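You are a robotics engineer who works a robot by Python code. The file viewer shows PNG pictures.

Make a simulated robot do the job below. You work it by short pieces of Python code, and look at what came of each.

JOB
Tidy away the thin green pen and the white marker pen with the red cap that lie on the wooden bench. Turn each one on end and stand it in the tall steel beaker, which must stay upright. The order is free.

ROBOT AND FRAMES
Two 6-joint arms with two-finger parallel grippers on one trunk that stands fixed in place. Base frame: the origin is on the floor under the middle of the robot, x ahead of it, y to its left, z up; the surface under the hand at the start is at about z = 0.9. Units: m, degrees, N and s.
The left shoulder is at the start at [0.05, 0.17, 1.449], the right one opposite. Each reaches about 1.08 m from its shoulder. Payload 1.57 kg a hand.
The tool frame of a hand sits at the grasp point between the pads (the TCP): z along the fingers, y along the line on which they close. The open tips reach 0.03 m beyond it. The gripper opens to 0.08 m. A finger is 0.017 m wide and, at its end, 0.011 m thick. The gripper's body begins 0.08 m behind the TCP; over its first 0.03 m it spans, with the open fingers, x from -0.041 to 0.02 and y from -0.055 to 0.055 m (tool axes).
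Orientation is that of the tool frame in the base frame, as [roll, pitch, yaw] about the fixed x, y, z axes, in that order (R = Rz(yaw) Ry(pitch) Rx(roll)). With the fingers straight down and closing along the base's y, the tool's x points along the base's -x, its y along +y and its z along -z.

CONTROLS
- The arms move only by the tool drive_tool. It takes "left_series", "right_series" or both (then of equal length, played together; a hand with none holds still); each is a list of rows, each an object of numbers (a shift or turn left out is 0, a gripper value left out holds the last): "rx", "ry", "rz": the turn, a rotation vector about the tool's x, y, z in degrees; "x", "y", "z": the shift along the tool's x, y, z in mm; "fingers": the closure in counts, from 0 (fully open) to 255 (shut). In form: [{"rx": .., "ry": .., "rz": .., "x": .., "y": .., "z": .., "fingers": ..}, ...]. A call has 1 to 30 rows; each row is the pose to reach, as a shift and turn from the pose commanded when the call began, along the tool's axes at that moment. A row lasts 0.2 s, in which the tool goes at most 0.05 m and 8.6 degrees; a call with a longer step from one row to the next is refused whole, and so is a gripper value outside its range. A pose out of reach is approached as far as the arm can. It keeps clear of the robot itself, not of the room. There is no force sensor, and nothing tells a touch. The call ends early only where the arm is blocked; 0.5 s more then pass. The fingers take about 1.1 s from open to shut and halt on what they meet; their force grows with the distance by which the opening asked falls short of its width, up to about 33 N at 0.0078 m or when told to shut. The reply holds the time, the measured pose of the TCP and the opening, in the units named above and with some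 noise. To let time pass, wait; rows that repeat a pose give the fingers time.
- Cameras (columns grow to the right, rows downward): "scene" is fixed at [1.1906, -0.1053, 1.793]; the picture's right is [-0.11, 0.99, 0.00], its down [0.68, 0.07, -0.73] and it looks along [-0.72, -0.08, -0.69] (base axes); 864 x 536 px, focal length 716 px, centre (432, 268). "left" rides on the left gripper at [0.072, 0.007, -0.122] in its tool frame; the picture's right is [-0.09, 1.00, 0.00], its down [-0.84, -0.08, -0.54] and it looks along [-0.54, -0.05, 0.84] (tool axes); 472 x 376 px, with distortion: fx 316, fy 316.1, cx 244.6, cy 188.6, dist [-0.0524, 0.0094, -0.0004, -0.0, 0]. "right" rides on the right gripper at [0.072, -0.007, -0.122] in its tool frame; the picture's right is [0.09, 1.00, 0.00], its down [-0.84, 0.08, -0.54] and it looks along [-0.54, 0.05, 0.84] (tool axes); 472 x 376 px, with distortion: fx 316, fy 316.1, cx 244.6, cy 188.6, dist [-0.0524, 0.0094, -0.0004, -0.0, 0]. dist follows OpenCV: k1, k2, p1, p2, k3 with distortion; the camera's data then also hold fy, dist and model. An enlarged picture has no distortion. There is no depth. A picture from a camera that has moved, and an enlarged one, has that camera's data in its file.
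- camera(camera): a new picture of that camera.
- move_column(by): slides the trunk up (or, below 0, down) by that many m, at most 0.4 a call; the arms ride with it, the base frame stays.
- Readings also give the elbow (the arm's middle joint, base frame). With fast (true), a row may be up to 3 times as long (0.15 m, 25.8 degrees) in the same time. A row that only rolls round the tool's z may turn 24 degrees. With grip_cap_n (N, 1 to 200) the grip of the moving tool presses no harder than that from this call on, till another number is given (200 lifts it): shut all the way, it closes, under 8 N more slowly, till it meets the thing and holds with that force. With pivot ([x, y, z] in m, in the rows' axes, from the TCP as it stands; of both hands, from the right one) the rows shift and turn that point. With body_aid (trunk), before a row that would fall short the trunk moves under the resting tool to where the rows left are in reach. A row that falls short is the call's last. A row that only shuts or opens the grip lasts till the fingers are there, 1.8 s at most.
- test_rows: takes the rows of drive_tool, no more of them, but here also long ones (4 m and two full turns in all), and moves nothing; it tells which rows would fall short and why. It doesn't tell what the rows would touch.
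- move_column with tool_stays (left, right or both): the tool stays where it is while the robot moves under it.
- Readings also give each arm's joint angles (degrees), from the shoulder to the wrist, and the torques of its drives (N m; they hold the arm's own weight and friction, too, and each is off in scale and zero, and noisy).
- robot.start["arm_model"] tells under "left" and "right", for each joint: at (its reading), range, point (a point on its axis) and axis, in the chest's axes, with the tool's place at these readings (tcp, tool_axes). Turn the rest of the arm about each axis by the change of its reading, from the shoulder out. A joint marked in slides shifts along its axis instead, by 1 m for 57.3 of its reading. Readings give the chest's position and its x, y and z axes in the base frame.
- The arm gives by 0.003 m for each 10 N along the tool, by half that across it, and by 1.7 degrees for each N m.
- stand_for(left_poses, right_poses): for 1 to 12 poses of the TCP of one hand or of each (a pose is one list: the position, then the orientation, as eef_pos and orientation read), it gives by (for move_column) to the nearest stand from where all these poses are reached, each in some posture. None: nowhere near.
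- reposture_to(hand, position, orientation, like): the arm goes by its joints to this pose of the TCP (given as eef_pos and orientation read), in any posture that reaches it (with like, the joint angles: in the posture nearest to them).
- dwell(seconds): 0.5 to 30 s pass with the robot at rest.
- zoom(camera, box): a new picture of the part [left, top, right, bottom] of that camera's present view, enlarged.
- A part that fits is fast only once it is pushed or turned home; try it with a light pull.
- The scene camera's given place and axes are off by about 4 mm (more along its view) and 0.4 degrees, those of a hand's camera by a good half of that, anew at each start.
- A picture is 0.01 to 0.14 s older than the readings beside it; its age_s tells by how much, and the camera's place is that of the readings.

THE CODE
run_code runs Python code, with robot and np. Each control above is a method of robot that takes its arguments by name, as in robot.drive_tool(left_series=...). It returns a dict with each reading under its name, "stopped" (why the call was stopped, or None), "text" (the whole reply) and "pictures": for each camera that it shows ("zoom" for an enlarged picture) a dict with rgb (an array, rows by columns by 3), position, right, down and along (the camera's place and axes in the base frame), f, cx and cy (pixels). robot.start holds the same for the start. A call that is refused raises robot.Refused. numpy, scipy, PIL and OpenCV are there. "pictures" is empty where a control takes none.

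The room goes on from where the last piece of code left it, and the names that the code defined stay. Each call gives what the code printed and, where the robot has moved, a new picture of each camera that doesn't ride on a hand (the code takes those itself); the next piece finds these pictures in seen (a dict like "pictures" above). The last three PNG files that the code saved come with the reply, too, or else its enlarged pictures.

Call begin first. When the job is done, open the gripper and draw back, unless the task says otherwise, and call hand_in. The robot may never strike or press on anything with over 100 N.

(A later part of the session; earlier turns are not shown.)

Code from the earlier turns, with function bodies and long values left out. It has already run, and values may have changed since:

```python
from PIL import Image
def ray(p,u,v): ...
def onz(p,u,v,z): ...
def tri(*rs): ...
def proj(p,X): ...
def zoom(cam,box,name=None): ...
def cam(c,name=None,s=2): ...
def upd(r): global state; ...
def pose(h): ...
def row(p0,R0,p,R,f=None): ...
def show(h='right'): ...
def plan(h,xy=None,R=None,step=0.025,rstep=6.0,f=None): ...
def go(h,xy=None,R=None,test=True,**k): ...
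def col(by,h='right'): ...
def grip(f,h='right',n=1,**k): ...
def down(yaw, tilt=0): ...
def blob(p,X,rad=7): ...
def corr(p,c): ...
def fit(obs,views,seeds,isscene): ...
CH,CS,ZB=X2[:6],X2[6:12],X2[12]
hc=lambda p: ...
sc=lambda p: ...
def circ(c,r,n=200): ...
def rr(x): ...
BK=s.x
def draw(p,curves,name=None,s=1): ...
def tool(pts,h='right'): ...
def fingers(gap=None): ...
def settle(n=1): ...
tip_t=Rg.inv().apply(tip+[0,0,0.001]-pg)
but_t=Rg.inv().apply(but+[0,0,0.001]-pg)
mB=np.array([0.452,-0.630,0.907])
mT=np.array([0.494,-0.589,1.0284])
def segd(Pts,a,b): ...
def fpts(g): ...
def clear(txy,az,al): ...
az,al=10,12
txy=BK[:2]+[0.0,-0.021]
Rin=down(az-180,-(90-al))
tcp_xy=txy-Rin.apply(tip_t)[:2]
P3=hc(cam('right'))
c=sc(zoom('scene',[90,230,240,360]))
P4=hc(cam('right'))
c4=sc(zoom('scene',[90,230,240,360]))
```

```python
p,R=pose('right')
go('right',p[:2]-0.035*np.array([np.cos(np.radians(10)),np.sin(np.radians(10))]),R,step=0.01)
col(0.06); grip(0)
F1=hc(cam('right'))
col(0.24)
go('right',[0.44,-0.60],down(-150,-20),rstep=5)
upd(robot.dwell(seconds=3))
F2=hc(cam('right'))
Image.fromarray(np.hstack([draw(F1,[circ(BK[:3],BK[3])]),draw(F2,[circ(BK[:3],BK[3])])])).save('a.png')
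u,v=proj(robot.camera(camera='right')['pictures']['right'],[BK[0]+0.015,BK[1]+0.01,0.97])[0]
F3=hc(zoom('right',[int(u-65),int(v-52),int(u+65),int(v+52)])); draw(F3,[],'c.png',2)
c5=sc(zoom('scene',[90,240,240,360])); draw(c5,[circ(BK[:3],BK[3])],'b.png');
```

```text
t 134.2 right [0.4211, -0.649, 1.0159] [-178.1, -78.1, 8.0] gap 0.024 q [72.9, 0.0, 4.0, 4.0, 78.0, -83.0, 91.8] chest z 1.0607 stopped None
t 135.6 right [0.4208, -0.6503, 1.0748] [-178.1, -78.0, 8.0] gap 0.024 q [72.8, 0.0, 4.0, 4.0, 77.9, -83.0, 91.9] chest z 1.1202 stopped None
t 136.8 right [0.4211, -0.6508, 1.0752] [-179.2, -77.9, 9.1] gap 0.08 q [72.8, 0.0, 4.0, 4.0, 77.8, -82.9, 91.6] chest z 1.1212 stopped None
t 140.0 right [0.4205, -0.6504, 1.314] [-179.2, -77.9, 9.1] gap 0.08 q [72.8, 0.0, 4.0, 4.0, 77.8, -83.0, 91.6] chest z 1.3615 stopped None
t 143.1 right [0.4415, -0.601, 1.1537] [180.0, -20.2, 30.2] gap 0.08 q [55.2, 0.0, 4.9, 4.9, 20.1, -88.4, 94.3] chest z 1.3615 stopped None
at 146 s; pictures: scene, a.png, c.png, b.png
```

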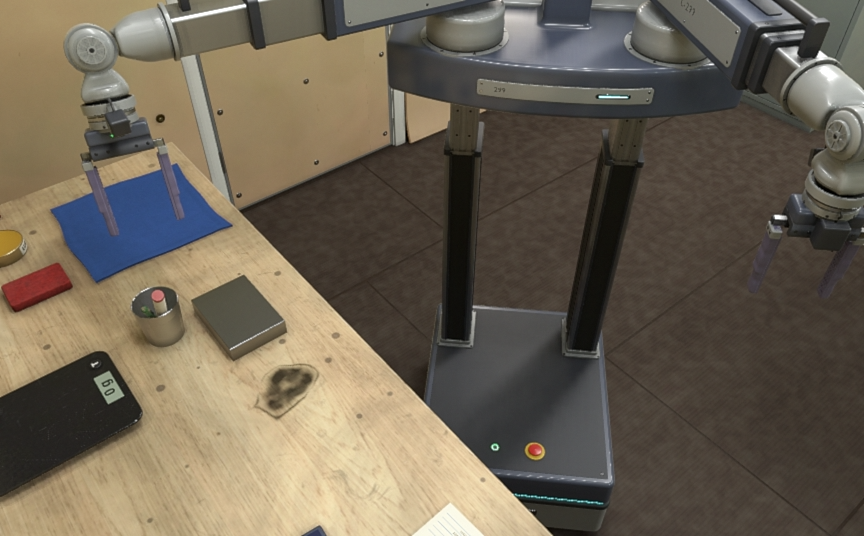

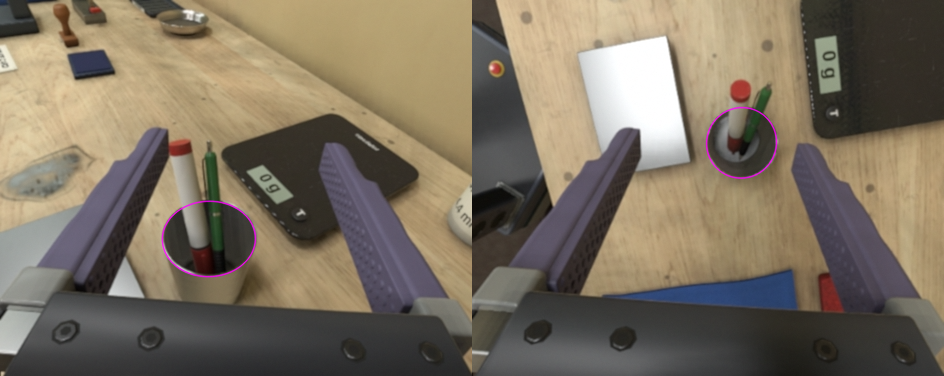

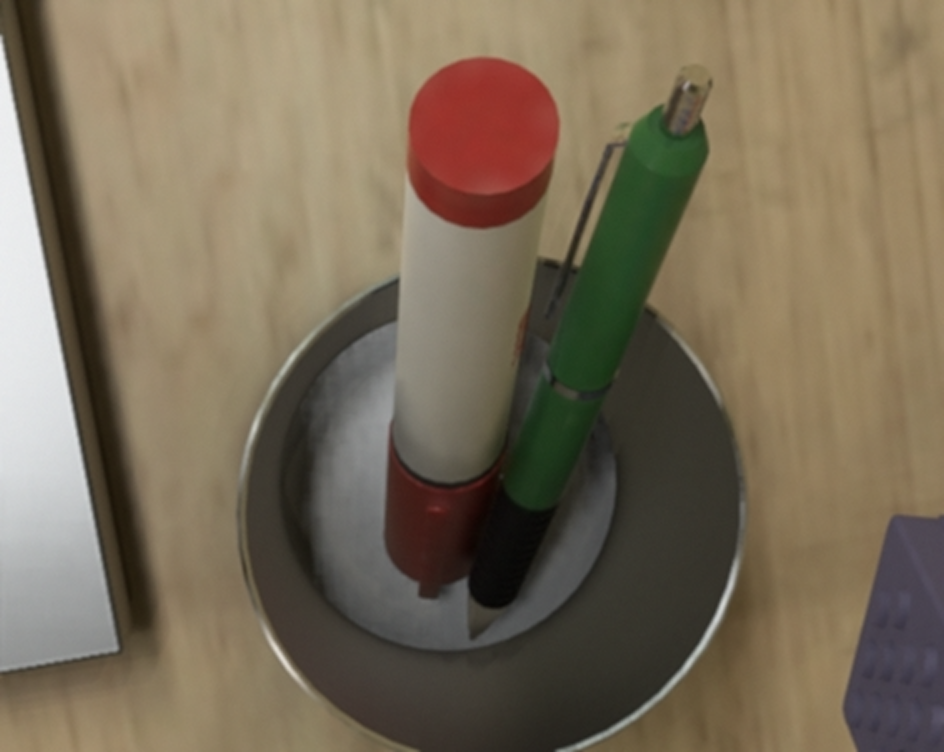

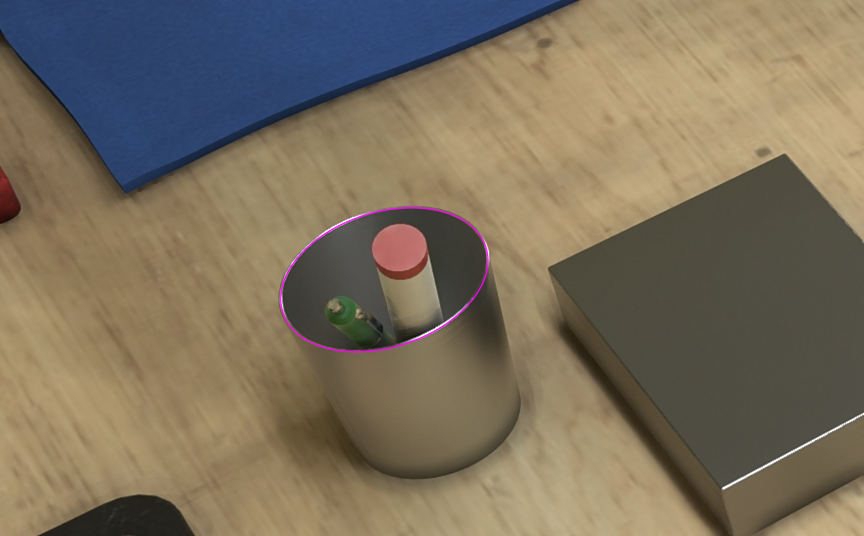

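```python
pt,e=tri(ray(F3,693/2,75/2),ray(c5,334,305)); pb=onz(F3,474/2,638/2,ZB+0.003)
print('pen',pt,pb,e,np.linalg.norm(pt-pb),np.degrees(np.arccos((pt-pb)[2]/np.linalg.norm(pt-pb))))
mt,e=tri(ray(F3,484/2,126/2),ray(c5,400,248)); print('marker',mt,e,np.degrees(np.arccos((mt[2]-ZB-0.006)/0.134)))
col(0.08)
upd(robot.dwell(seconds=8)); show(); show('left')
c6=sc(zoom('scene',[90,240,240,360])); 
Image.fromarray(np.hstack([c5['rgb'][150:520,230:600],c6['rgb'][150:520,230:600]])).save('b.png')
a=robot.start['pictures']['scene']['rgb']; b=cam('scene')['rgb']
Image.fromarray(np.hstack([a[130:,:500],b[130:,:500]])).save('a.png')
```

```text
pen [ 0.5145 -0.6066  1.0207] [ 0.4412 -0.6431  0.9044] [0.0003617192765169343, 0.0003617192765164264] 0.1422100251856022 35.154919091795996
marker [ 0.4946 -0.5896  1.0293] [0.0005839671890921438, 0.0005839671890920452] 24.510190229293343
t 147.6 right [0.4415, -0.6009, 1.233] [179.7, -20.0, 30.2] gap 0.08 q [55.1, 0.0, 4.8, 4.8, 19.8, -88.1, 94.4] chest z 1.4403 stopped None
t 155.6 right [0.4413, -0.6004, 1.2332] [179.8, -20.0, 30.2] gap 0.08 q [55.1, 0.0, 4.8, 4.8, 19.9, -88.1, 94.4] chest z 1.4403 stopped None
t 155.6 left [0.4706, 0.3001, 1.2205] [179.9, -0.1, -179.9] gap 0.0801 q [17.3, 0.0, 0.3, 2.0, 0.0, -90.0, -17.3] chest z 1.4403 stopped None
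at 156 s; pictures: scene, b.png, a.png
```

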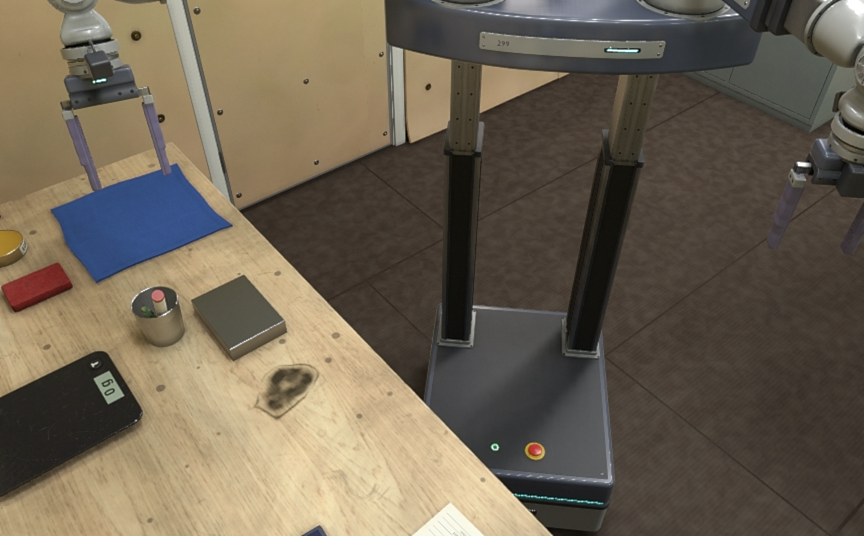

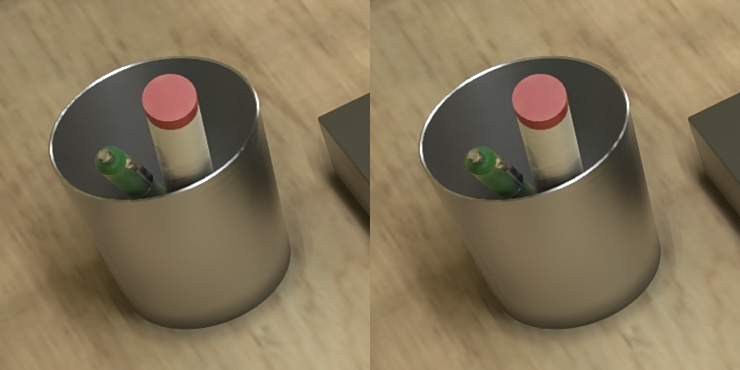

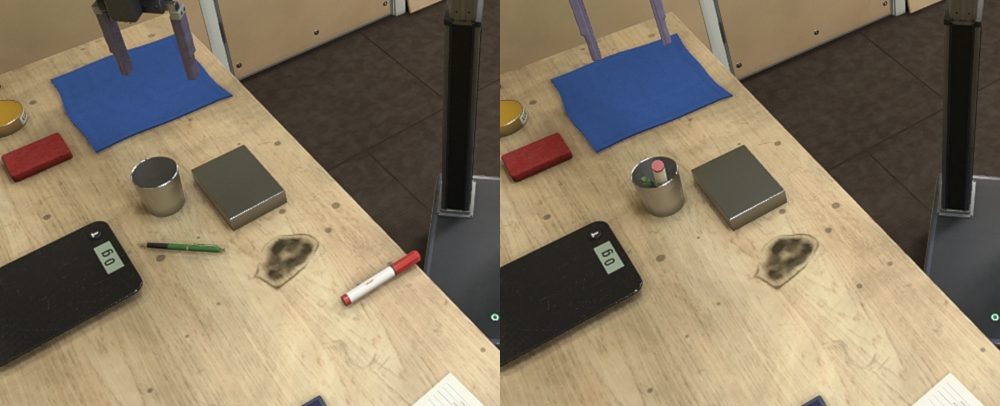

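Request:
hand_in()

```text
Handed in.
```

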